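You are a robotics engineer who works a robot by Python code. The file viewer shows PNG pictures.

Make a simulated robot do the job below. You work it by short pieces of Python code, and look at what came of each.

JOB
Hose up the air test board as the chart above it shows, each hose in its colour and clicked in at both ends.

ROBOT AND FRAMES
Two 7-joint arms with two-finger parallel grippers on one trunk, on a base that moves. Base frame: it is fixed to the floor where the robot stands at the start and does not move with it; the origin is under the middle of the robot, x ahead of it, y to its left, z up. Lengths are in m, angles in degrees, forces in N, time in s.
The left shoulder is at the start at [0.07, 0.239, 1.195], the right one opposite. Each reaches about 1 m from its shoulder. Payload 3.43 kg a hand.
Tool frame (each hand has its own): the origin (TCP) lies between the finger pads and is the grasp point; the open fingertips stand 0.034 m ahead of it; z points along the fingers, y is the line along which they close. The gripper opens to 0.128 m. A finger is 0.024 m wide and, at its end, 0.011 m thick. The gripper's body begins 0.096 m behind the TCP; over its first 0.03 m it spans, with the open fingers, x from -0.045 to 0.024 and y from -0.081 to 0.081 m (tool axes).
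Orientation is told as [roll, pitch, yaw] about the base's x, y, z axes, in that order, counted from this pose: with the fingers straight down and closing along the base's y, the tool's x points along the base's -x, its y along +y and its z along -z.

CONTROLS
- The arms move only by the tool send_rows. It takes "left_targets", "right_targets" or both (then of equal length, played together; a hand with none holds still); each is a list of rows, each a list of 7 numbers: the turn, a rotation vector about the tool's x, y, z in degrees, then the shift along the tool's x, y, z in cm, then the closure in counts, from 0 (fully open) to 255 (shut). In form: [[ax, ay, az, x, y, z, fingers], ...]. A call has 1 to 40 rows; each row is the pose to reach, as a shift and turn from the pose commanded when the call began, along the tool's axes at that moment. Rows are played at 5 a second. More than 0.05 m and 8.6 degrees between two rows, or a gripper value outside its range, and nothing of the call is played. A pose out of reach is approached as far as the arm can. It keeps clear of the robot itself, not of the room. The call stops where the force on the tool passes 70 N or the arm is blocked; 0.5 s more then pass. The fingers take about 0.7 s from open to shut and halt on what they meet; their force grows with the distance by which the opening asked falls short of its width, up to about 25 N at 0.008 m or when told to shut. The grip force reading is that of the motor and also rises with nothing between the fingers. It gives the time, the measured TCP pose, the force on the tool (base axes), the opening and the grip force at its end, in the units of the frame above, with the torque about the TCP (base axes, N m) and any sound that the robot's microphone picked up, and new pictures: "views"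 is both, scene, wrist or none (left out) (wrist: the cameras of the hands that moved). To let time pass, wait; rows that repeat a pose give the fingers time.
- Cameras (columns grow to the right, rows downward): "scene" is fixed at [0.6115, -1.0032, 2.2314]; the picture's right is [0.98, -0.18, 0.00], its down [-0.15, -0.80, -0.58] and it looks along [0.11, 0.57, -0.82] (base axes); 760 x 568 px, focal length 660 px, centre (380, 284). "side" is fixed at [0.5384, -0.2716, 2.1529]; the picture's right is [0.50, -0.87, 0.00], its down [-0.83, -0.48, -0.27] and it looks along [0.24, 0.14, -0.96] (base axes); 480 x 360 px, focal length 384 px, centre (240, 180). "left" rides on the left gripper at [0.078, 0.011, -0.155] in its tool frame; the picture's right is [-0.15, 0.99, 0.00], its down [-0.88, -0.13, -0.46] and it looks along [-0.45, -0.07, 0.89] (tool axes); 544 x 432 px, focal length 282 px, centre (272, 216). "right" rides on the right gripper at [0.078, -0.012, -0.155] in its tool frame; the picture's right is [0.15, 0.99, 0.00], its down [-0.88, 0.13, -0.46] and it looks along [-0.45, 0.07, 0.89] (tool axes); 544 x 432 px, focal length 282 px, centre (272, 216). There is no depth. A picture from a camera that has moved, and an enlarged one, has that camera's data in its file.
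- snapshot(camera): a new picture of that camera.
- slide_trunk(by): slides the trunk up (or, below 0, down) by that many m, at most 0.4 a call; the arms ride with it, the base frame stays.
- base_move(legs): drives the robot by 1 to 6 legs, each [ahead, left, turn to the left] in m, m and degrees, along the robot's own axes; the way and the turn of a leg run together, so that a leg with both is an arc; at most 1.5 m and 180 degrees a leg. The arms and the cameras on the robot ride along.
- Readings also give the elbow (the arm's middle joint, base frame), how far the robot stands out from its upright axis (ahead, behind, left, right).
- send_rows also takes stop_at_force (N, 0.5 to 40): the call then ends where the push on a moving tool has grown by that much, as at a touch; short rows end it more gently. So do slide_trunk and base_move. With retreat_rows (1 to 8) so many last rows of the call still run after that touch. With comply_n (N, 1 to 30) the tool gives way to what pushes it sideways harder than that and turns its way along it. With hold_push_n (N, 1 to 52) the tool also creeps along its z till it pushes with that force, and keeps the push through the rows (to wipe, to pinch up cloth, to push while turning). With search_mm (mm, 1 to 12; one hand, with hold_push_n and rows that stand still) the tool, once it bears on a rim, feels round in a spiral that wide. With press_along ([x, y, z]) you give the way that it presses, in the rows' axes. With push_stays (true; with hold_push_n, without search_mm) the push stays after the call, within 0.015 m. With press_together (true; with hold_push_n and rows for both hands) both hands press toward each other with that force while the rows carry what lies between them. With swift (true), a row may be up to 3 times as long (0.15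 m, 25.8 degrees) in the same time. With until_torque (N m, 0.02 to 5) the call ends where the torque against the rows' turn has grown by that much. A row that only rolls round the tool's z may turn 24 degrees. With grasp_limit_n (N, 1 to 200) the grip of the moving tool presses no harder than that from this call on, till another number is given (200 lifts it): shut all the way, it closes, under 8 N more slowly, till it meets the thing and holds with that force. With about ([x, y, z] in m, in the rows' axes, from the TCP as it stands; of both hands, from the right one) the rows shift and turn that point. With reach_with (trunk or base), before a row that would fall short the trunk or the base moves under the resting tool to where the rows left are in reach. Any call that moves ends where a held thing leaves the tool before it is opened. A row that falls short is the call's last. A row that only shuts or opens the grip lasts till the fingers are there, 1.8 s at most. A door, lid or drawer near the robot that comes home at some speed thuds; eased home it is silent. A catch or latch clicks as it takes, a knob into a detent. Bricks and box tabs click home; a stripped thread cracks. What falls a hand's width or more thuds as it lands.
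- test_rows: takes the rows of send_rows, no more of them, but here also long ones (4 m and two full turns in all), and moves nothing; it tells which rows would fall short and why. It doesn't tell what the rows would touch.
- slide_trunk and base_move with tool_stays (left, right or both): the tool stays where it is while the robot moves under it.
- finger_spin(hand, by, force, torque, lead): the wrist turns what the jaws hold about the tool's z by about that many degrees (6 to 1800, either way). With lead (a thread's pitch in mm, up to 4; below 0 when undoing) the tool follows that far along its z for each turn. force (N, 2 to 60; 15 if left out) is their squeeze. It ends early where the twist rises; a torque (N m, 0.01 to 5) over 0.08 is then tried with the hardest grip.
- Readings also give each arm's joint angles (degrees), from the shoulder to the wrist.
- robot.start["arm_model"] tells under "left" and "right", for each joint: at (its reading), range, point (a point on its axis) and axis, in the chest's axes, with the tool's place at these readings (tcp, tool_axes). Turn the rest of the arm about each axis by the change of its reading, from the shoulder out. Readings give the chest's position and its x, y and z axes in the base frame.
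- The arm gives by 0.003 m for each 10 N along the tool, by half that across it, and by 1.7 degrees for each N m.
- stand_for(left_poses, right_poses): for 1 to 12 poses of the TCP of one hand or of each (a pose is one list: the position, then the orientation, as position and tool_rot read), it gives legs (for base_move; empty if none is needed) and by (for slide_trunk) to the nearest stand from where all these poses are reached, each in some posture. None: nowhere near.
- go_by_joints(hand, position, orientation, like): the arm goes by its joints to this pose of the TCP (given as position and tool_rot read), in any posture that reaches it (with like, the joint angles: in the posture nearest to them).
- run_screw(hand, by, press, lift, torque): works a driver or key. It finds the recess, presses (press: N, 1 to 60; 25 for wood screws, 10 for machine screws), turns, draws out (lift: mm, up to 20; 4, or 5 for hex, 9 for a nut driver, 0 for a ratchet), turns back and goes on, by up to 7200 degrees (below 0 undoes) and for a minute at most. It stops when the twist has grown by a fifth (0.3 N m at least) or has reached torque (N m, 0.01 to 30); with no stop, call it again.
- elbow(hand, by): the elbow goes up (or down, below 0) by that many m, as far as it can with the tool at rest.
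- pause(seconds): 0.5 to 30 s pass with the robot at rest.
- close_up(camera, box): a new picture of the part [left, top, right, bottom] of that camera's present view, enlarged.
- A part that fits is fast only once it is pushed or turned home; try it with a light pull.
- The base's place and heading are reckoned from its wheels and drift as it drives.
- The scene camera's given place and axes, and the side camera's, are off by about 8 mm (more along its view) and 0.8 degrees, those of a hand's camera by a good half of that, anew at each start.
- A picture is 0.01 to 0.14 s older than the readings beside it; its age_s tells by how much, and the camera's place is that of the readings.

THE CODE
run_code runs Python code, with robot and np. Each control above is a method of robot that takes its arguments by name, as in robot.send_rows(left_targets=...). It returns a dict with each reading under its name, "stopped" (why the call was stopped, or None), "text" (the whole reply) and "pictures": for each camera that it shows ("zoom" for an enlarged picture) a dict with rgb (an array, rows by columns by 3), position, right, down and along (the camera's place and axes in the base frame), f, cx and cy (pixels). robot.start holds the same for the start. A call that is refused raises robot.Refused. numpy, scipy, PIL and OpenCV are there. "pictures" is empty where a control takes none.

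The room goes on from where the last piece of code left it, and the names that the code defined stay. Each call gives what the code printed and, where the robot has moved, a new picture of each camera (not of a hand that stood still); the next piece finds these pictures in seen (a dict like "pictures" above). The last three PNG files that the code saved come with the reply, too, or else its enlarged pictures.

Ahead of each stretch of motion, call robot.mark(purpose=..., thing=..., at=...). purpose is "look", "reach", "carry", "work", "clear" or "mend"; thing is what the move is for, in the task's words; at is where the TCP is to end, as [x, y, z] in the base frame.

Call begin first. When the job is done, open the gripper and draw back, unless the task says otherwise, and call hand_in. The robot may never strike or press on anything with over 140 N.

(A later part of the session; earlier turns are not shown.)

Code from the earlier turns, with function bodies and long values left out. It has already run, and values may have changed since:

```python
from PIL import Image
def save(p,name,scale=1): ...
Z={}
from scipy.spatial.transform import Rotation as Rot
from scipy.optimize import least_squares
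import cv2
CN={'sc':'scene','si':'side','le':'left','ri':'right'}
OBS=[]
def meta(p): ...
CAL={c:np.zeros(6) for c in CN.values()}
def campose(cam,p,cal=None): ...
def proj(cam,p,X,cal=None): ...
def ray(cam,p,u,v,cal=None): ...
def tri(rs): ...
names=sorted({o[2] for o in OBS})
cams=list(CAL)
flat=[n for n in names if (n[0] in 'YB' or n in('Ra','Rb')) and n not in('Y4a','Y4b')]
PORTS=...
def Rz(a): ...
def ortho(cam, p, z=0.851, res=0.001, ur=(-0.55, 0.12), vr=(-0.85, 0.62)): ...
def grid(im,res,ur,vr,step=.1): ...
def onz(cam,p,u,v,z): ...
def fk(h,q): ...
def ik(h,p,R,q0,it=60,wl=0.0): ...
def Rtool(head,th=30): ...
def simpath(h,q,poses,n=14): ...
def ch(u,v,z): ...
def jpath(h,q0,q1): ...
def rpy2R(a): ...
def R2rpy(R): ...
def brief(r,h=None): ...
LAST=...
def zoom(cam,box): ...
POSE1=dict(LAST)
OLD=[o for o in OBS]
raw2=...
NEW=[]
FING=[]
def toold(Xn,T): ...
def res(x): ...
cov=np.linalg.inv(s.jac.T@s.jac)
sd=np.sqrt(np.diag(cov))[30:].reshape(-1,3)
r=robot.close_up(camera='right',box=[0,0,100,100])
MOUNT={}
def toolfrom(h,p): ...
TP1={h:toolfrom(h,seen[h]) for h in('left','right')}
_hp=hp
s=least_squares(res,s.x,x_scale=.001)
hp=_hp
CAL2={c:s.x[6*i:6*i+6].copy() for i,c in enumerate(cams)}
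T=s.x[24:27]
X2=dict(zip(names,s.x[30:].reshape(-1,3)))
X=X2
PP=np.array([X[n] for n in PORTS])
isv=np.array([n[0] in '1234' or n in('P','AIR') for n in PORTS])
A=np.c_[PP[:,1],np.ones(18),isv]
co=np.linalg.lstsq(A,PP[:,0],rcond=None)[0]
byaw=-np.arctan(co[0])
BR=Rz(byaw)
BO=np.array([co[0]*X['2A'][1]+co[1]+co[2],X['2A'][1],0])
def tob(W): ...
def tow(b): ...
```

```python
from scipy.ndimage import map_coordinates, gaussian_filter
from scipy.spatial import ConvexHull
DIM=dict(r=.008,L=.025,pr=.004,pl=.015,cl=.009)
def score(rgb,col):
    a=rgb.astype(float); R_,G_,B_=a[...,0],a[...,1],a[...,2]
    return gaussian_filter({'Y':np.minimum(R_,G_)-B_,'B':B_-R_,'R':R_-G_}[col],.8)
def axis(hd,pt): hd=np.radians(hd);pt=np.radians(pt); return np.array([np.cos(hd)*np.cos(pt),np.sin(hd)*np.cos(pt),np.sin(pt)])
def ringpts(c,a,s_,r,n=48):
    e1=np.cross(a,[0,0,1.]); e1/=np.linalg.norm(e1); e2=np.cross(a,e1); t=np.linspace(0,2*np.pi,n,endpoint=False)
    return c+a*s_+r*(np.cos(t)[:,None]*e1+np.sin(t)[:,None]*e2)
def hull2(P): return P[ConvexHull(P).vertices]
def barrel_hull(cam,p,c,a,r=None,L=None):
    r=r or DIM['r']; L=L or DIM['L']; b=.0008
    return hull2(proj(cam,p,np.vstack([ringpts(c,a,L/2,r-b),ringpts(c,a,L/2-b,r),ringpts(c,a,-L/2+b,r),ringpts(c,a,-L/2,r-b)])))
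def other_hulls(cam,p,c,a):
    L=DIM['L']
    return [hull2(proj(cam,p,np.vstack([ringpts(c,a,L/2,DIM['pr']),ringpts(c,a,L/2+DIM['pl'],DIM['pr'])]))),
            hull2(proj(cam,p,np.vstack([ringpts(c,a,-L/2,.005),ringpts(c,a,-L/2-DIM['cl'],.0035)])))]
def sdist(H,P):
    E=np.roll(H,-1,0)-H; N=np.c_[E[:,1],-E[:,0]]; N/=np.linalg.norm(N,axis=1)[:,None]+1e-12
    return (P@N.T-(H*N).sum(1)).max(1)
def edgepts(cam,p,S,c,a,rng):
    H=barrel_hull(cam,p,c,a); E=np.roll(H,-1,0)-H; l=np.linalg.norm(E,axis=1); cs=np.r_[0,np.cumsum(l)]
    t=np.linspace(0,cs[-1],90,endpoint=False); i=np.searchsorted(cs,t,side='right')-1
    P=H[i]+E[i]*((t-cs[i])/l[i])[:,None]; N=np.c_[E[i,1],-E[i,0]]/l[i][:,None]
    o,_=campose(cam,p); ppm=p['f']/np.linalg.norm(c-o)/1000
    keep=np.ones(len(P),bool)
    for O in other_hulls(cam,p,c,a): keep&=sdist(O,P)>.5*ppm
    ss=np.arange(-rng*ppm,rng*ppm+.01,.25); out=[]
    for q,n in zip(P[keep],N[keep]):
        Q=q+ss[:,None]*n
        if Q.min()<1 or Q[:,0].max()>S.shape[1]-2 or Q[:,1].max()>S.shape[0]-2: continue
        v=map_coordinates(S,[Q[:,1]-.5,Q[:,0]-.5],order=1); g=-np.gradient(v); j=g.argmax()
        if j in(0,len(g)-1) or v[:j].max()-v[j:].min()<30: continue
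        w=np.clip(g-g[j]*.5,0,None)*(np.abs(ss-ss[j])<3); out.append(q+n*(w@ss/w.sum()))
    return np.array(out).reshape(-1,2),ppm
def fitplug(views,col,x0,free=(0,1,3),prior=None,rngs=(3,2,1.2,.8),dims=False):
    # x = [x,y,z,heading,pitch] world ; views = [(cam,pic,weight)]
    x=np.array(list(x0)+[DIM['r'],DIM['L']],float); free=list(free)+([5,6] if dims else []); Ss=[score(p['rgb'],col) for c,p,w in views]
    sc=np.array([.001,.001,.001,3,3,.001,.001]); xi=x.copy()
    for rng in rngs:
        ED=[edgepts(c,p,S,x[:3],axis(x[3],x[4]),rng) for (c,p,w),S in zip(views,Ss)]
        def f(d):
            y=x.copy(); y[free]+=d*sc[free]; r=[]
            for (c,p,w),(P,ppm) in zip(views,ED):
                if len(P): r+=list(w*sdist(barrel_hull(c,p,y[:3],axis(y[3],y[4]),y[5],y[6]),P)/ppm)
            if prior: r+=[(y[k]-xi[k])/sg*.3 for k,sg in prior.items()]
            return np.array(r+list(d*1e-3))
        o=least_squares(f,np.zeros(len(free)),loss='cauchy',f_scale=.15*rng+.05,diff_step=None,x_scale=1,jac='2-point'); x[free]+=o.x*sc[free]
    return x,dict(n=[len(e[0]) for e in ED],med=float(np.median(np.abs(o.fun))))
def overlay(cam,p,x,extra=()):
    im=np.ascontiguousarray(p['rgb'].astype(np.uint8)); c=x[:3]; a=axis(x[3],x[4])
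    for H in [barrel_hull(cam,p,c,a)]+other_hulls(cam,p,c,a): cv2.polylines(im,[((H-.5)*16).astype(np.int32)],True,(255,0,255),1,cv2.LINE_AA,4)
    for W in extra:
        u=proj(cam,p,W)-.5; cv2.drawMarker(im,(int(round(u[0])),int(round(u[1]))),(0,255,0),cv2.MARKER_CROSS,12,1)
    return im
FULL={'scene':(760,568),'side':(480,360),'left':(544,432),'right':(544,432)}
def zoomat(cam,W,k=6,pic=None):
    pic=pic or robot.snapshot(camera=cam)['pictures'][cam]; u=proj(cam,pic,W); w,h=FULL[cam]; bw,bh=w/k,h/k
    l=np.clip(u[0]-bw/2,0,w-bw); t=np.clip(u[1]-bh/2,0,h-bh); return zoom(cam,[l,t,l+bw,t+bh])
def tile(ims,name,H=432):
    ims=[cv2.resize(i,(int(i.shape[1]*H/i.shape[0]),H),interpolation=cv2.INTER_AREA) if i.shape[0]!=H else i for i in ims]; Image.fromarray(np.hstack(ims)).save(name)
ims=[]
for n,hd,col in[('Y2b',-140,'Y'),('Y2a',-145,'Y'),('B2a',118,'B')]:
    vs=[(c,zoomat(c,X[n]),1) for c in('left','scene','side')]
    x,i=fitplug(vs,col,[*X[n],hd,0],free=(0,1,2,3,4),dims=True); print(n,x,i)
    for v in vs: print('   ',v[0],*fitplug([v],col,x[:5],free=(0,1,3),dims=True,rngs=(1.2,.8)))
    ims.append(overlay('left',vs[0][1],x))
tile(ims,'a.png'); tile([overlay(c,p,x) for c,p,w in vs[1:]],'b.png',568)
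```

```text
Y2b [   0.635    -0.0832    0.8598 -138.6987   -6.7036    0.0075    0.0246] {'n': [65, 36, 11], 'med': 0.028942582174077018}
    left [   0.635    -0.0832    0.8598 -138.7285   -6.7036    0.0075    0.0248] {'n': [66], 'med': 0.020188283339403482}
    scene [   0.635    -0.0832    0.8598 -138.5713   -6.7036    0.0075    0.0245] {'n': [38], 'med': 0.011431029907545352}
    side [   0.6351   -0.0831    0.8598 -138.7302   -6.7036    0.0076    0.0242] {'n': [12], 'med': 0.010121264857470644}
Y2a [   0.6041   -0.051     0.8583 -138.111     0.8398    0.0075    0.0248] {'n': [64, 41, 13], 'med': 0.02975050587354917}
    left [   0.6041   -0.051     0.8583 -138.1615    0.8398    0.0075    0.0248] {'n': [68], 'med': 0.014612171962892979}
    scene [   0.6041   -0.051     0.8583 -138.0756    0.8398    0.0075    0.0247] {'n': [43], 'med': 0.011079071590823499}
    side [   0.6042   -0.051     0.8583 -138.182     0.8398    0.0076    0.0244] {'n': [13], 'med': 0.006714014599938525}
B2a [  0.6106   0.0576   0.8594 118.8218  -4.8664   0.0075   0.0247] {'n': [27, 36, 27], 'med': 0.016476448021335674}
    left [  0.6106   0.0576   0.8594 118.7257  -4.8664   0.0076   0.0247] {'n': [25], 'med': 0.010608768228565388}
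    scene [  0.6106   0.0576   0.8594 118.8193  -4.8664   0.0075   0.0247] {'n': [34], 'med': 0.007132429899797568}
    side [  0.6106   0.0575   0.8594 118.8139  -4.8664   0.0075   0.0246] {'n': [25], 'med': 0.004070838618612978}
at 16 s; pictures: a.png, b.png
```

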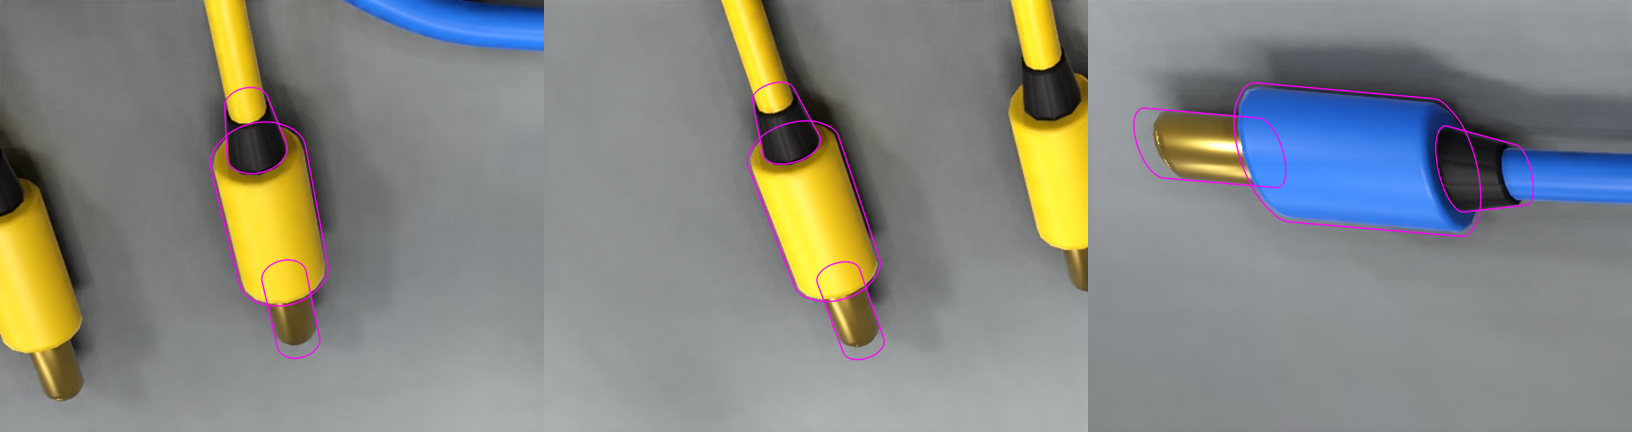

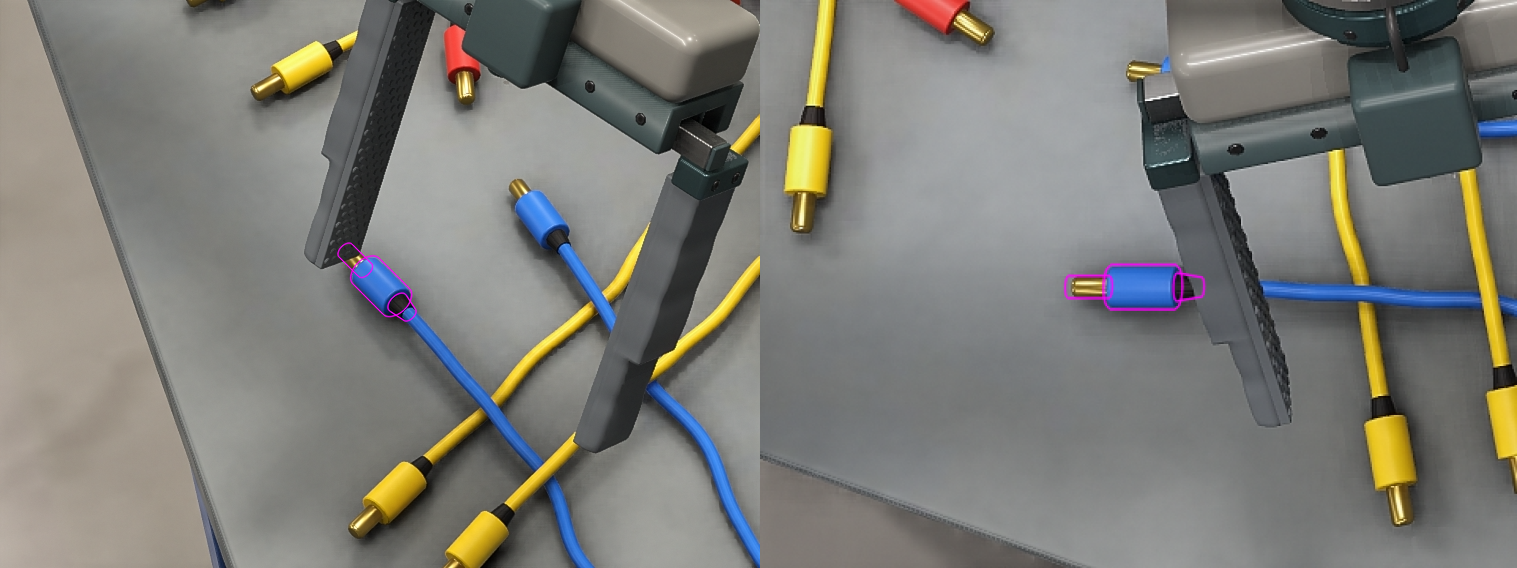

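```python
DIM.update(r=.0075,L=.0248,pr=.0037,pl=.013,cl=.008)
ZB=.8508; BY=np.degrees(byaw)
def hdtilt(R,near=None):
    hd=np.degrees(np.arctan2(-R[0,1],R[1,1]))
    if near is not None: hd=near+(hd-near+180)%360-180
    z=Rz(-np.radians(hd))@R[:,2]; return hd,np.degrees(np.arctan2(z[0],-z[2]))
CMD={h:hp(LAST,h) for h in('left','right')}; HD={h:hdtilt(CMD[h][1])[0] for h in CMD}; GR={'left':0.,'right':0.}
def cnt(w): return float(np.clip(255*(1-w/.128),0,255))
def state(h):
    hd,t=hdtilt(CMD[h][1],HD[h]); return np.array([*CMD[h][0],hd,t])
def curve(S,v=.03,w=7.6,rnd=.03,ramp=3):
    S=np.array(S,float); D=[S[0]]
    def cost(a,b): return max(np.linalg.norm(a[:3]-b[:3])/v,np.linalg.norm(a[3:]-b[3:])/w,1e-6)
    for i in range(1,len(S)-1):
        a,b,c=S[i-1],S[i],S[i+1]; k=rnd/v
        p0=b+(a-b)*min(.5 if i>1 else .8,k/cost(a,b)); p1=b+(c-b)*min(.5 if i<len(S)-2 else .8,k/cost(b,c))
        D+=[(1-t)**2*p0+2*t*(1-t)*b+t*t*p1 for t in np.linspace(0,1,12)]
    D.append(S[-1]); D=np.array(D); cs=np.r_[0,np.cumsum([cost(a,b) for a,b in zip(D[:-1],D[1:])])]
    n=max(1,int(np.ceil(cs[-1])))
    while True:
        sp=np.array([min(1,(i+1)/(ramp+1),(n-i)/(ramp+1)) for i in range(n)])
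        if sp.sum()>=cs[-1]: break
        n+=1
    t=np.cumsum(sp)/sp.sum()*cs[-1]
    return np.array([np.interp(t,cs,D[:,k]) for k in range(5)]).T
def torows(h,Q,g):
    p0,Rc=CMD[h]; rows=[]; prev=np.zeros(3); st=state(h); dR=Rtool(st[3],st[4]).T@Rc; e=Rot.from_matrix(dR).as_rotvec()
    for i,(q,gg) in enumerate(zip(Q,g)):
        R=Rtool(q[3],q[4])@Rot.from_rotvec(e*(1-(i+1)/len(Q))).as_matrix()
        rv=Rot.from_matrix(Rc.T@R).as_rotvec(); n=np.linalg.norm(rv)
        if n>1e-6:
            alt=rv*(n-2*np.pi)/n
            if np.linalg.norm(alt-prev)<np.linalg.norm(rv-prev): rv=alt
        prev=rv; rows.append([*np.degrees(rv).tolist(),*((q[:3]-p0)@Rc*100).tolist(),float(gg)])
    return rows
LOG=[]
def play(h,Q,g,**kw):
    global LAST
    rows=torows(h,Q,g); r=robot.send_rows(**{h+'_targets':rows},**kw); LAST=r
    if r['stopped'] or kw.get('hold_push_n'):
        CMD[h]=hp(r,h); HD[h]=hdtilt(CMD[h][1],Q[-1][3])[0]
    else: CMD[h]=(Q[-1][:3].copy(),Rtool(Q[-1][3],Q[-1][4])); HD[h]=Q[-1][3]
    GR[h]=float(g[-1]); LOG.append((h,Q[-1],r['text']))
    p,R=hp(r,h)
    extra=[l for l in r['text'].split('\n') if not l.startswith(('left_','right_','time_s','trunk','robot x','stands','chest'))]
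    print('t',r['time_s'],'stopped',r['stopped'],'err mm',((p-Q[-1][:3])@BR*1000).round(1),'deg',np.degrees(Rot.from_matrix(R@Rtool(*Q[-1][3:]).T).as_rotvec()).round(1),'F(board)',(np.array(r[h+'_contact_force'])@BR).round(1),'w',r[h+'_width'],'gf',r[h+'_grip_force'],'q',r[h+'_joint angles'],extra)
    return r
def plan(h,vias,g=None,gspan=(0,.6),**kw):
    Q=curve([state(h)]+list(vias),**kw); g1=GR[h] if g is None else g
    f=np.clip((np.arange(1,len(Q)+1)/len(Q)-gspan[0])/(gspan[1]-gspan[0]),0,1)
    return Q,GR[h]+(g1-GR[h])*f
def test(h,Q,g):
    t=robot.test_rows(**{h+'_targets':torows(h,Q,g)})['text']; print(len(Q),'rows:',t); return t
# plug-in-hand: barrel centre in the tool frame
TH=30.
def inhand(fw=.018,ht=-.0294,th=TH): return Rtool(0,th).T@np.array([fw,0,ht])
def grasp_state(x,near,fw=.018,ht=-.0294,clear=.0012):
    hd=near+(x[3]-near+180)%360-180; t=TH+x[4]; R=Rtool(hd,t); p=x[:3]-R@inhand(fw,ht)
    low=(p+R@np.array([.012,0,.034]))[2]-ZB
    if low<clear: p=p+[0,0,clear-low]
    return np.array([*p,hd,t])
vs=[(c,zoomat(c,X['Y2b']),1) for c in('left','scene','side')]
xp,i=fitplug(vs,'Y',[*X['Y2b'],-139,-5],free=(0,1,2,3,4)); print(xp,i)
G=grasp_state(xp,HD['left']); print(G,state('left'))
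Q,g=plan('left',[G+[0,0,.03,0,0]],g=cnt(.036),v=.025)
test('left',Q,g)
robot.mark(purpose='reach',thing='yellow hose plug',at=G[:3].tolist())
r=play('left',Q,g)
```

```text
[   0.6351   -0.0831    0.86   -138.8976   -8.1581    0.0075    0.0248] {'n': [69, 67, 63], 'med': 0.14444301182728628}
[   0.6454   -0.0741    0.8916 -138.8976   21.8419] [   0.6522   -0.0752    1.0308 -138.75     30.0001]
8 rows: every row is in reach
t 18.4 stopped None err mm [ 0.3 -1.3 -1.6] deg [-0.  0. -0.] F(board) [-1.   0.1 -0.1] w 0.0357 gf 0.0 q [81.5, 36.8, -86.2, 109.7, 104.4, -86.2, -77.9] ["left joints allow a turn about the tool's z of: [90.0, -280.0]"]
at 18 s; pictures: scene, left, side, 069_zoom.png, 071_zoom.png, 073_zoom.png
```

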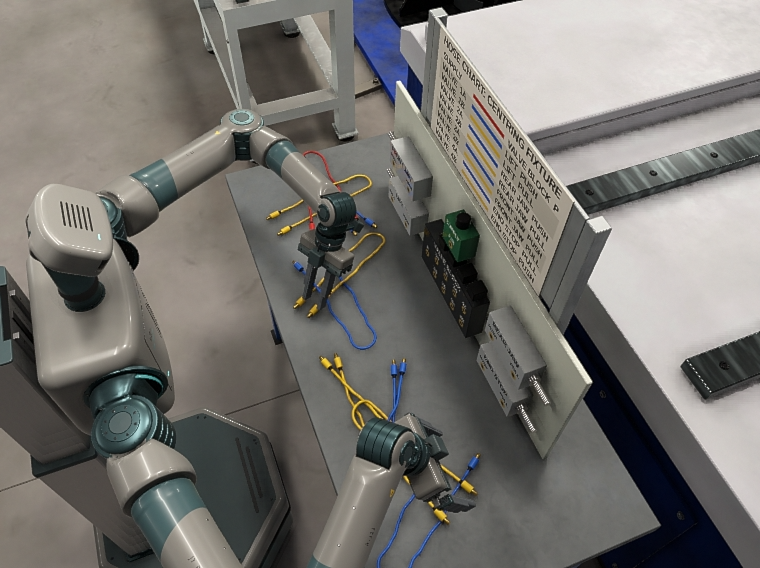

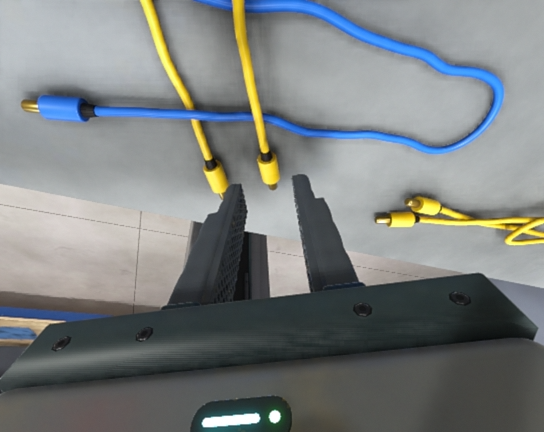

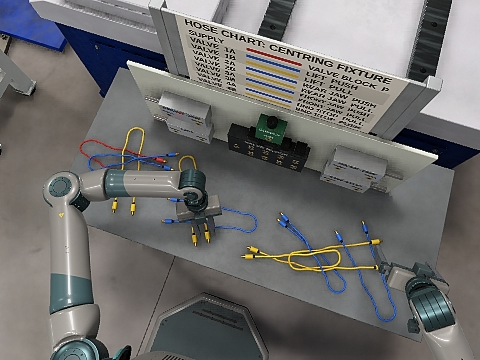

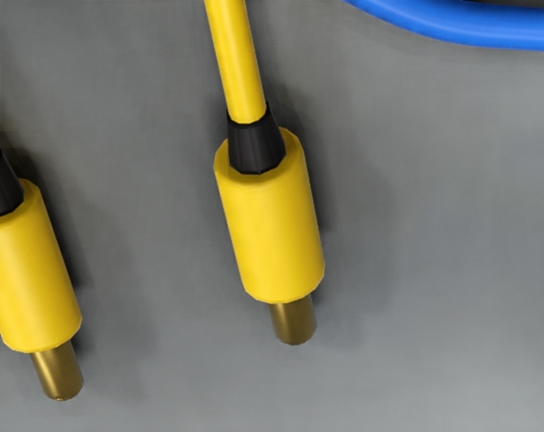

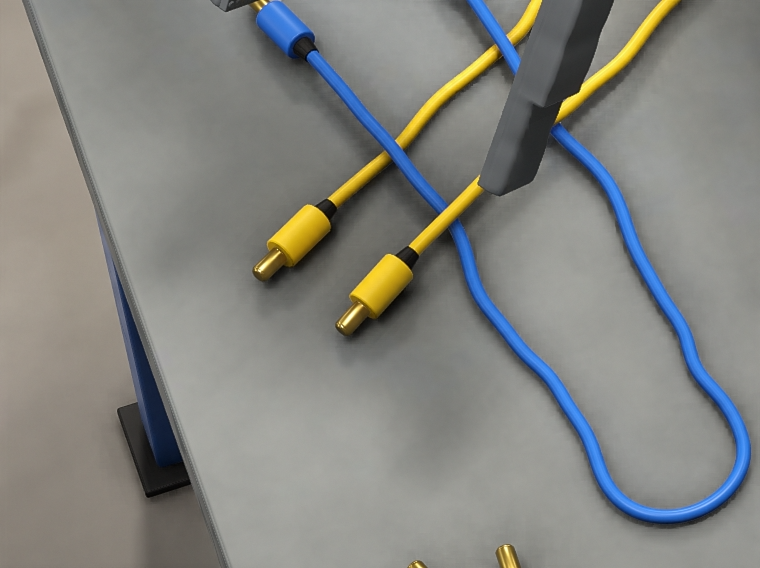

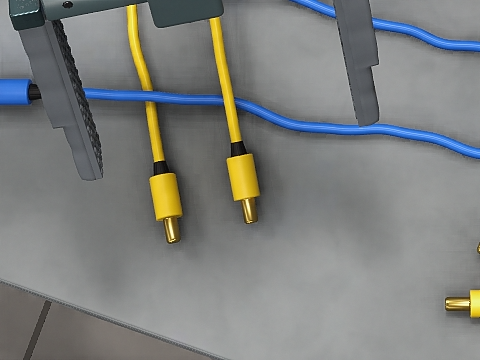

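```python
def cmp(h):
    p,R=toolfrom(h,seen[h]); p1,R1=hp(LAST,h); print('pic-read mm',((p-p1)*1000).round(1),'deg',np.degrees(Rot.from_matrix(R@R1.T).as_rotvec()).round(2),'| pic-cmd',((p-CMD[h][0])*1000).round(1))
cmp('left')
def fingpts(h,p,R,w):
    return [p+R@np.array([sx*.0117,sy*(w/2+.0012),.0334]) for sx in(1,-1) for sy in(1,-1)]
ims=[]; p,R=toolfrom('left',seen['left'])
vs=[(c,zoomat(c,xp[:3]+[0,0,.015]),1) for c in('left','scene','side')]
for v in vs:
    x,i=fitplug([v],'Y',xp[:5],free=(0,1,3),rngs=(3,2,1.2,.8)); print(v[0],x,i)
    x,i=fitplug([v],'Y',xp[:5],free=(0,1,2,3,4),rngs=(3,2,1.2,.8)); print(v[0],x,i)
    ims.append(overlay(v[0],v[1],x,fingpts('left',p,R,LAST['left_width'])))
tile(ims,'a.png',500)
```

```text
pic-read mm [-1.9  0.7  1.5] deg [-0.16  0.12 -0.07] | pic-cmd [-1.4 -0.6 -0.1]
left [   0.6351   -0.0845    0.86   -138.8428   -8.1581    0.0075    0.0248] {'n': [68], 'med': 0.03412136735997382}
left [   0.6344   -0.085     0.859  -138.7635   -7.0489    0.0075    0.0248] {'n': [67], 'med': 0.02288737788743634}
scene [   0.6352   -0.0831    0.86   -140.0299   -8.1581    0.0075    0.0248] {'n': [57], 'med': 0.1312874390221347}
scene [   0.6354   -0.0547    0.8169 -140.1863  -10.4614    0.0075    0.0248] {'n': [58], 'med': 0.023551297206541425}
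side [   0.6355   -0.0828    0.86   -138.6148   -8.1581    0.0075    0.0248] {'n': [63], 'med': 0.14492967488036887}
side [   0.6377   -0.0785    0.8284 -138.8842   -8.1787    0.0075    0.0248] {'n': [68], 'med': 0.036712090932517864}
at 18 s; pictures: a.png
```

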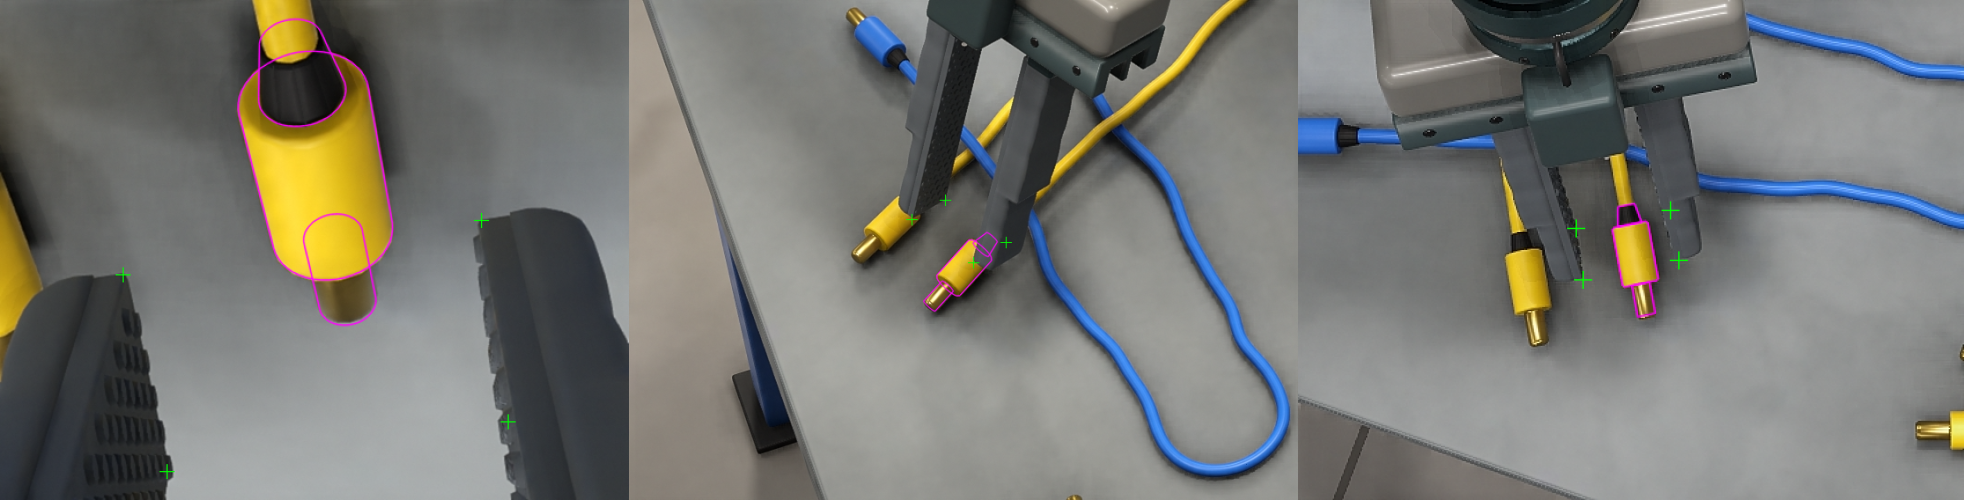

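```python
def relmap(h,pic):
    p,R=toolfrom(h,pic); pc,Rc=CMD[h]; return (lambda W:pc+(np.asarray(W)-p)@R@Rc.T),(lambda a:np.asarray(a)@R@Rc.T)
def x2cmd(h,pic,x):
    fp,fa=relmap(h,pic); a=fa(axis(x[3],x[4])); return np.array([*fp(x[:3]),np.degrees(np.arctan2(a[1],a[0])),np.degrees(np.arcsin(a[2]))])
def grasp_state(x,near,fw=.018,ht=-.0294,clear=.0012,th=TH):
    hd=near+(x[3]-near+180)%360-180; t=th+x[4]; R=Rtool(hd,t); p=x[:3]-R@inhand(fw,ht,th)
    zt=x[2]-DIM['L']/2*abs(np.sin(np.radians(x[4])))-DIM['r']*np.cos(np.radians(x[4]))
    low=(p+R@np.array([.012,0,.034]))[2]-zt
    if low<clear: p=p+[0,0,clear-low]
    return np.array([*p,hd,t])
x,i=fitplug(vs[:1],'Y',xp[:5],free=(0,1,2,3,4)); xc=x2cmd('left',vs[0][1],x); G=grasp_state(xc,HD['left']); print(xc,G,G-state('left'))
def grab(h,G,thing):
    Q,g=plan(h,[G],v=.015,ramp=2)
    Q=np.vstack([Q,G,G]); g=np.r_[g,g[-1],255]
    robot.mark(purpose='reach',thing=thing,at=G[:3].tolist())
    return play(h,Q,g)
r=grab('left',G,'yellow hose plug')
def held(h,col,name='a.png',x0=None,show=True,extra=()):
    pic=robot.snapshot(camera=h)['pictures'][h]; p,R=toolfrom(h,pic)
    c0,a0=x0 if x0 else (inhand(),Rtool(0,TH).T@[1.,0,0])
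    c=p+R@c0; a=R@a0
    z=zoomat(h,c+a*.005,pic=pic)
    x,i=fitplug([(h,z,1)],col,[*c,np.degrees(np.arctan2(a[1],a[0])),np.degrees(np.arcsin(a[2]))],free=(0,1,2,3,4),prior={0:.003,1:.003,2:.003})
    ct=(x[:3]-p)@R; at=axis(x[3],x[4])@R; Rn=Rtool(0,TH); an=Rn@at
    print('in hand fw,lat,ht mm',(Rn@ct*1000).round(2),'yaw,pitch',np.degrees([np.arctan2(an[1],an[0]),np.arcsin(an[2])]).round(1),i)
    return ct,at,z,x
```

```text
[   0.636    -0.0842    0.859  -138.6933   -7.2995] [   0.6466   -0.0749    0.8905 -138.6933   22.7005] [ 0.0012 -0.0007 -0.0311  0.2043  0.8587]
t 20.5 stopped None err mm [-0.5 -0.1 -1.2] deg [ 0.1  0.3 -0.2] F(board) [0.4 0.1 0.8] w 0.0134 gf 25.7 q [78.6, 36.1, -87.1, 107.9, 102.4, -84.9, -79.6] ["left joints allow a turn about the tool's z of: [90.0, -280.0]"]
at 21 s; pictures: scene, left, side
```

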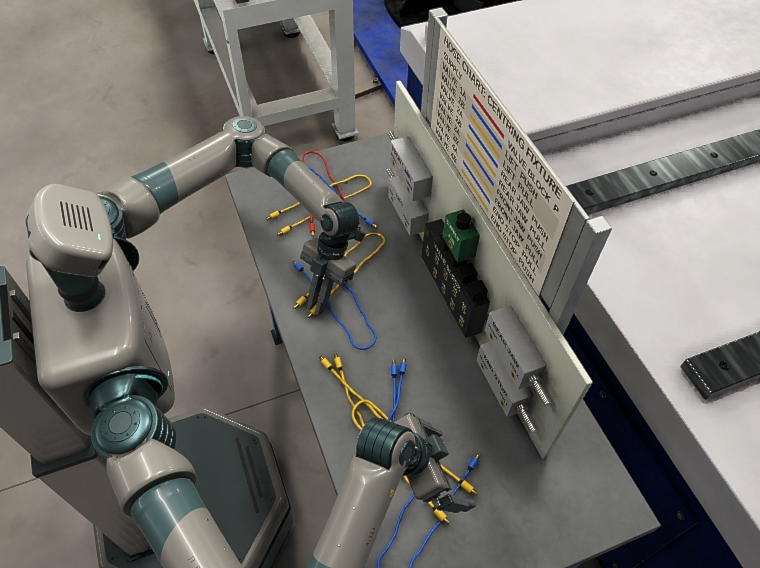

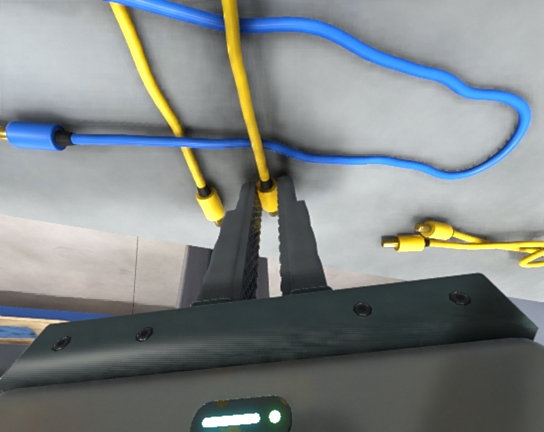

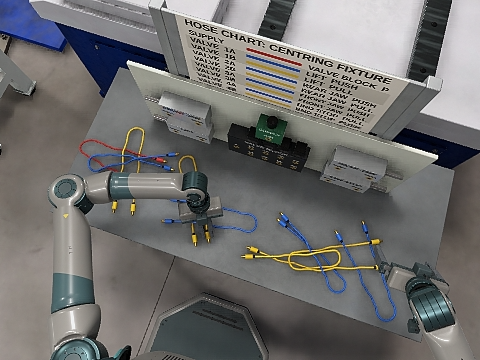

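```python
cmp('left')
ct,at,z,x=held('left','Y')
p,R=toolfrom('left',z)
tile([overlay('left',z,x,fingpts('left',p,R,LAST['left_width']))]+[overlay(c,zoomat(c,x[:3]),x) for c in('scene','side')],'a.png',500)
```

```text
pic-read mm [-1.2 -1.6  1.5] deg [-0.12  0.16 -0.04] | pic-cmd [-1.6 -1.8  0.3]
in hand fw,lat,ht mm [ 35.95  -2.7  -44.4 ] yaw,pitch [-3.7 11.7] {'n': [52], 'med': 0.27826483616874875}
at 21 s; pictures: a.png
```

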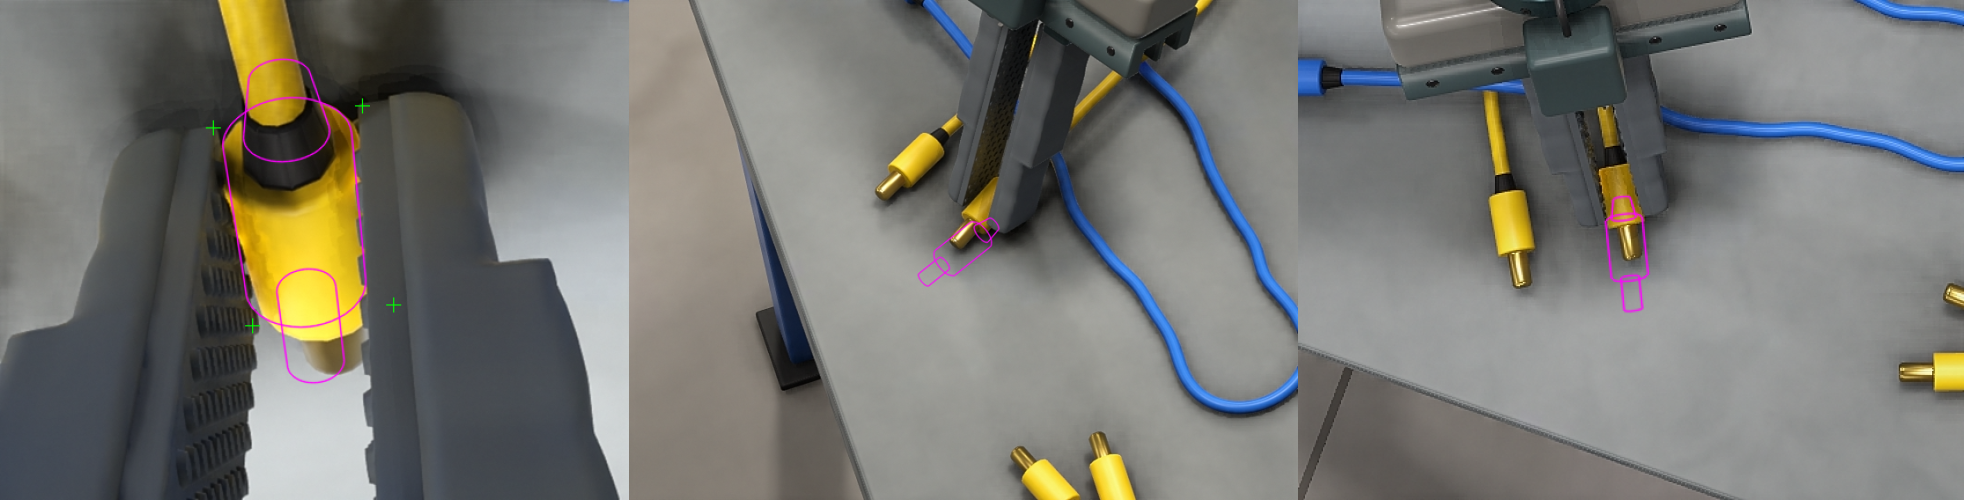

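```python
def xfrom(p,R,ct,at):
    a=R@at; return np.array([*(p+R@ct),np.degrees(np.arctan2(a[1],a[0])),np.degrees(np.arcsin(a[2]))])
def overlay2(cam,p,x,extra=(),k=1):
    im=np.ascontiguousarray(p['rgb'].astype(np.uint8)); c=x[:3]; a=axis(x[3],x[4]); L=DIM['L']
    if k!=1: im=cv2.resize(im,None,fx=k,fy=k,interpolation=cv2.INTER_CUBIC)
    for s_,r_ in[(L/2-.0004,DIM['r']-.0002),(-L/2+.0004,DIM['r']-.0002),(-L/2,DIM.get('c0',.005)),(-L/2-DIM['cl'],DIM.get('c1',.0035)),(L/2+DIM['pl']-.0004,DIM['pr']-.0004)]:
        for u in proj(cam,p,ringpts(c,a,s_,r_,40))*k-.5: cv2.circle(im,(int(u[0]*16),int(u[1]*16)),12,(255,0,255),-1,cv2.LINE_AA,4)
    for W in extra:
        u=proj(cam,p,W)*k-.5; cv2.drawMarker(im,(int(round(u[0])),int(round(u[1]))),(0,255,0),cv2.MARKER_CROSS,12,1)
    return im
Rg=Rtool(*G[3:]); ct=(xc[:3]-G[:3])@Rg; at=axis(xc[3],xc[4])@Rg; print(Rtool(0,TH)@ct,Rtool(0,TH)@at)
x=xfrom(p,R,ct,at)
Image.fromarray(np.hstack([overlay2('left',z,x,k=2)[60:760,250:850],overlay2('left',vs[0][1],fitplug(vs[:1],'Y',xp[:5],free=(0,1,2,3,4))[0],k=2)[0:700,250:850]])).save('a.png')
ims=[]
for c in('scene','side'):
    zz=zoomat(c,x[:3]); u=proj(c,zz,x[:3])*4; im=overlay2(c,zz,x,fingpts('left',p,R,LAST['left_width']),k=4); ims.append(im[int(u[1])-250:int(u[1])+250,int(u[0])-250:int(u[0])+250])
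tile(ims,'b.png',500)
```

```text
[ 0.018   0.     -0.0294] [ 1. -0. -0.]
at 21 s; pictures: a.png, b.png
```

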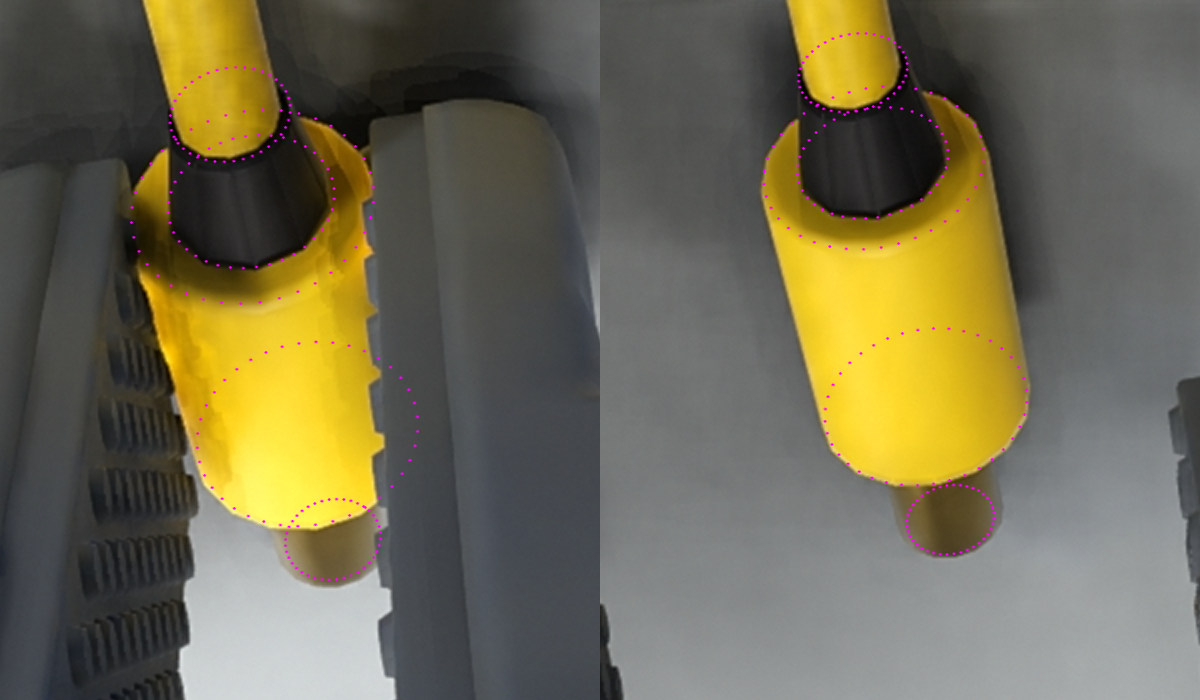

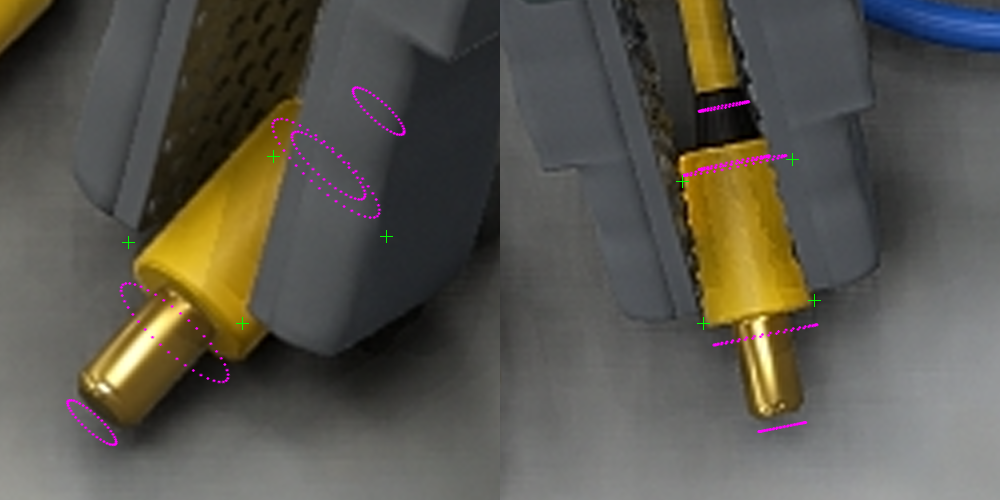

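```python
def fixmeta(h,pic,pose):
    p,R=pose; q=dict(pic); Rc=R@MOUNT[h][1]; q['position']=p+R@MOUNT[h][0]; q['right'],q['down'],q['along']=Rc.T; return q
OLD=[(c,fixmeta(c,p,hp(robot.start,c)) if c in MOUNT else p,*o) for c,p,*o in OLD]
NEW=[(c,fixmeta(c,p,hp(POSE1,c)) if c in MOUNT else p,*o) for c,p,*o in NEW]
FING=[(c,fixmeta(c,p,hp(POSE1,c)) if c in MOUNT else p,*o) for c,p,*o in FING]
s=least_squares(res,s.x,x_scale=.001)
CAL2={c:s.x[6*i:6*i+6].copy() for i,c in enumerate(cams)}
for c in cams: print(c,CAL2[c][:3],np.degrees(CAL2[c][3:]))
T=s.x[24:27]; print('T',T[:2],np.degrees(T[2]),'fg',s.x[27:30],np.sqrt(np.mean(s.fun**2)))
X=dict(zip(names,s.x[30:].reshape(-1,3)))
for c in cams: CAL[c]=CAL2[c].copy()
for c in('scene','side'):
    p=robot.start['pictures'][c]; o,R=campose(c,p,CAL2); o0,Rn=campose(c,p,{c:np.zeros(6)})
    o=(o-BO-np.array([T[0],T[1],0]))@Rz(T[2])+BO; R=Rz(T[2]).T@R
    CAL[c]=np.concatenate([(o-o0)@Rn,Rot.from_matrix(Rn.T@R).as_rotvec()])
PP=np.array([X[n] for n in PORTS]); A=np.c_[PP[:,1],np.ones(18),isv]; co=np.linalg.lstsq(A,PP[:,0],rcond=None)[0]; byaw=-np.arctan(co[0]); BY=np.degrees(byaw)
BR=Rz(byaw); BO=np.array([co[0]*X['2A'][1]+co[1]+co[2],X['2A'][1],0]); print(BY,BO)
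for n in PORTS: print(n,tob(X[n]))
print(np.mean([X[n][2] for n in flat]))
```

```text
scene [ 0.0006 -0.0056  0.0035] [ 0.4501  0.494  -0.3882]
side [-0.003   0.0002 -0.0002] [ 0.1944 -0.0511  0.4588]
left [ 0.0029 -0.0011 -0.0025] [-0.4066 -0.2986  0.4784]
right [-0.0043  0.0018  0.0002] [-0.1672  0.4729 -0.0947]
T [-0.001  -0.0021] -0.34792111869160847 fg [-0.0004  0.0005  0.0002] 0.444399489998249
11.03838045285329 [ 0.9464 -0.1259  0.    ]
P [0.0004 0.1005 0.9548]
1A [0.0005 0.0505 0.9814]
1B [0.0001 0.0503 0.9282]
2A [-0.0003  0.0001  0.9828]
2B [-0.0002 -0.0001  0.9293]
3A [ 0.0002 -0.05    0.9829]
3B [-0.0003 -0.0503  0.9294]
4A [-0.0003 -0.1004  0.9833]
4B [-0.0006 -0.1002  0.9295]
AIR [ 0.0005 -0.      1.1029]
LPUSH [-0.0051  0.2226  0.9304]
LPULL [-0.0052  0.3184  0.9309]
FPUSH [-0.0047  0.2227  1.06  ]
FPULL [-0.0049  0.3185  1.0606]
RPUSH [-0.0044 -0.2218  1.0601]
RPULL [-0.0048 -0.3179  1.0608]
EPUSH [-0.0048 -0.2217  0.9302]
EPULL [-0.0053 -0.3177  0.9311]
0.8579551717725367
at 21 s; pictures: none, as the robot has not moved
```

```python
ZB=.850
PB={'P':(0,.1,.9557),'AIR':(0,0,1.103)}
for i in range(4): PB['%dA'%(i+1)]=(0,.05-.05*i,.9826); PB['%dB'%(i+1)]=(0,.05-.05*i,.929)
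for k,sg,zz in(('L',1,.9306),('F',1,1.0604),('R',-1,1.0604),('E',-1,.9306)): PB[k+'PUSH']=(-.005,sg*.222,zz); PB[k+'PULL']=(-.005,sg*.318,zz)
PB={k:np.array(v,float)+[0,.0002,0] for k,v in PB.items()}
TIP=DIM['L']/2+DIM['pl']
HELD={'left':(inhand(),Rtool(0,TH).T@[1.,0,0])}
def port_state(h,W,gap,near=0.):
    # tool state that puts the pin tip 'gap' before the port point W, plug level and square to the face
    ct,at=HELD[h]; an=Rtool(0,TH)@at; t=TH-np.degrees(np.arcsin(an[2])); a2=Rtool(0,t)@at
    hd=BY-np.degrees(np.arctan2(a2[1],a2[0])); R=Rtool(hd,t)
    return np.array([*(W-BR[:,0]*gap-R@(ct+at*TIP)),hd,t])
def bs(u,v,z,hd,t=TH): return np.array([*tow([u,v,z]),hd+BY,t])
def sb(s): return np.array([*tob(s[:3]),s[3]-BY,s[4]])
S1=port_state('left',tow(PB['1B']),.015); print(sb(state('left')),sb(S1))
st=state('left')
Q,g=plan('left',[st+[0,0,.045,5,0],bs(-.21,.055,.965,-80),bs(-.11,.05,.965,-5),S1])
t=test('left',Q,g)
if 'every row' in t:
    robot.mark(purpose='carry',thing='yellow hose to VALVE 1B',at=S1[:3].tolist())
    r=play('left',Q,g); cmp('left')
```

```text
[  -0.2845    0.1075    0.8905 -149.7316   22.7005] [-0.0584  0.0502  0.9584  0.     30.    ]
25 rows: every row is in reach
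t 26.2 stopped None err mm [ 0.  -1.  -2.5] deg [-0.1 -0.  -0.2] F(board) [-0.1 -0.8 -1.3] w 0.0134 gf 24.6 q [83.7, 22.4, -85.7, 98.2, 55.3, -84.9, 75.9] ["left joints allow a turn about the tool's z of: [260.0, -160.0]"]
pic-read mm [-234.8   12.1  -65.1] deg [   8.4     4.39 -149.59] | pic-cmd [-234.5   11.1  -67.6]
at 26 s; pictures: scene, left, side
```

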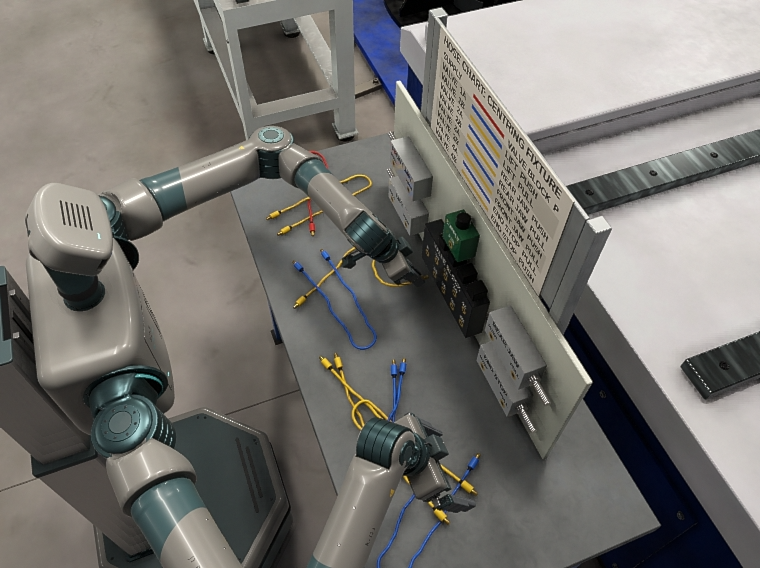

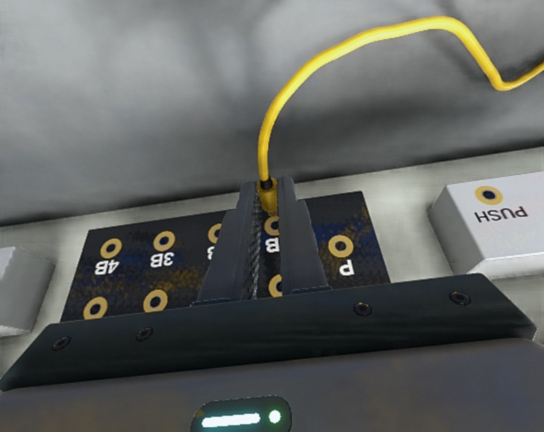

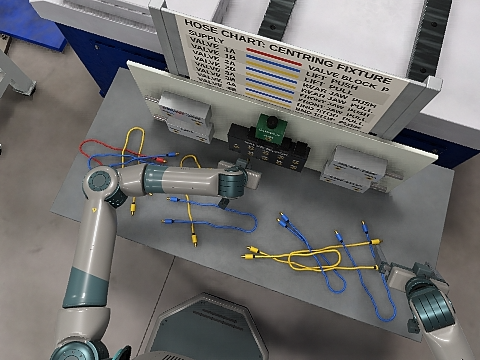

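```python
def hsnap(h): return fixmeta(h,robot.snapshot(camera=h)['pictures'][h],CMD[h])
def hzoom(h,W,k=6):
    return fixmeta(h,zoomat(h,W,k,pic=hsnap(h)),CMD[h])
RING=dict(ro=.0095,ri=.0045)
def circ(W,r,n=48):
    t=np.linspace(0,2*np.pi,n,endpoint=False); return W+r*(np.cos(t)[:,None]*BR[:,1]+np.sin(t)[:,None]*np.array([0,0,1.]))
def toplane(cam,p,uv,W):
    o,R=campose(cam,p); d=np.c_[(uv[:,0]-p['cx'])/p['f'],(uv[:,1]-p['cy'])/p['f'],np.ones(len(uv))]@R.T
    return o+d*(((W-o)@BR[:,0])/(d@BR[:,0]))[:,None]
def rectify(cam,p,W,half=.02,res=.0001):
    a=np.arange(-half,half+res/2,res); A,B=np.meshgrid(a,a)
    uv=proj(cam,p,W-A[...,None]*BR[:,1]-B[...,None]*np.array([0,0,1.]))-.5
    return cv2.remap(p['rgb'].astype(np.uint8),uv[...,0].astype(np.float32),uv[...,1].astype(np.float32),cv2.INTER_LINEAR)
def findring(cam,p,W,fitr=False,search=.006):
    im=rectify(cam,p,W); a=im.astype(float); S=gaussian_filter(np.clip(np.minimum(a[...,0],a[...,1]*1.25)-a[...,2],0,70),1.5); n=im.shape[0]; c0=(n-1)/2
    ro,ri=RING['ro']*1e4,RING['ri']*1e4; yy,xx=np.mgrid[-115:116,-115:116]; rr=np.hypot(xx,yy)
    K=((rr<ro)&(rr>ri))*1.-(rr<=ri)*2.-((rr>=ro)&(rr<ro+18))*1.5
    Cc=cv2.filter2D(S,-1,K,borderType=cv2.BORDER_CONSTANT); k=int(search*1e4); sub=Cc[int(c0)-k:int(c0)+k+1,int(c0)-k:int(c0)+k+1]
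    j=np.unravel_index(sub.argmax(),sub.shape); c=np.array([j[1],j[0]])+int(c0)-k+0.
    for rng in(15,7):
        E=[]
        for t in np.linspace(0,2*np.pi,72,endpoint=False):
            d=np.array([np.cos(t),np.sin(t)])
            for w,(r_,sg) in enumerate(((ro,-1),(ri,1))):
                ss=np.arange(r_-rng,r_+rng+.1,.5); Q=c+ss[:,None]*d; v=map_coordinates(S,[Q[:,1],Q[:,0]],order=1); g=sg*np.gradient(v); j=g.argmax()
                if j in(0,len(g)-1) or v.max()-v.min()<25: continue
                ww=np.clip(g-g[j]*.5,0,None)*(np.abs(ss-ss[j])<4); E.append([*(c+d*(ww@ss/ww.sum())),w])
        E=np.array(E)
        if len(E)<15: return None,im
        def f(x):
            rr_=np.where(E[:,2]==0,x[2] if fitr else ro,x[3] if fitr else ri); return np.r_[np.hypot(E[:,0]-x[0],E[:,1]-x[1])-rr_,(x[2]-ro)*1e-3,(x[3]-ri)*1e-3]
        o=least_squares(f,[*c,ro,ri],loss='cauchy',f_scale=1.2); c=o.x[:2]
        if fitr: ro,ri=o.x[2:]
    inl=int((np.abs(o.fun)<2).sum())-2
    for r_ in(ro,ri): cv2.circle(im,(int(c[0]*16),int(c[1]*16)),int(r_*16),(255,0,255),1,cv2.LINE_AA,4)
    Wn=W-(c[0]-c0)*1e-4*BR[:,1]-(c[1]-c0)*1e-4*np.array([0,0,1.])
    return dict(W=Wn,inl=inl,ro=ro,ri=ri),im
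ims=[]
for n in['1B','P','3B','4B','3A','4A','LPUSH']:
    W=tow(PB[n]); z=hzoom('left',W); d,im=findring('left',z,W,fitr=True); ims.append(im)
    print(n,d and (((d['W']-W)@BR*1000).round(2),d['inl'],round(d['ro'],1),round(d['ri'],1)))
tile(ims,'a.png',260)
p,R=CMD['left']; x=xfrom(p,R,*HELD['left']); z=hzoom('left',x[:3]+BR[:,0]*.02)
Image.fromarray(overlay2('left',z,x,[tow(PB['1B'])],k=2)).save('b.png')
pm,Rm=hp(LAST,'left'); xm=xfrom(pm,Rm,*HELD['left'])
ims=[]
for c in('scene','side'):
    zz=zoomat(c,x[:3]); u=proj(c,zz,x[:3])*3; im=overlay2(c,zz,xm,[tow(PB['1B'])],k=3); ims.append(im[int(u[1])-250:int(u[1])+250,int(u[0])-250:int(u[0])+250])
tile(ims,'c.png',500)
```

```text
1B (array([-0.  , -0.7 ,  2.06]), 80, np.float64(96.1), np.float64(50.1))
P (array([ 0.  , -1.09,  2.18]), 143, np.float64(96.0), np.float64(50.2))
3B (array([-0.  ,  0.37,  2.2 ]), 144, np.float64(96.2), np.float64(50.4))
4B (array([0.  , 1.  , 2.25]), 142, np.float64(96.1), np.float64(50.3))
3A (array([-0.  ,  0.48,  2.13]), 126, np.float64(96.4), np.float64(50.2))
4A (array([-0.  ,  1.18,  2.15]), 126, np.float64(95.7), np.float64(50.2))
LPUSH (array([-0.  , -1.73,  2.34]), 116, np.float64(95.6), np.float64(51.0))
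at 26 s; pictures: a.png, b.png, c.png
```

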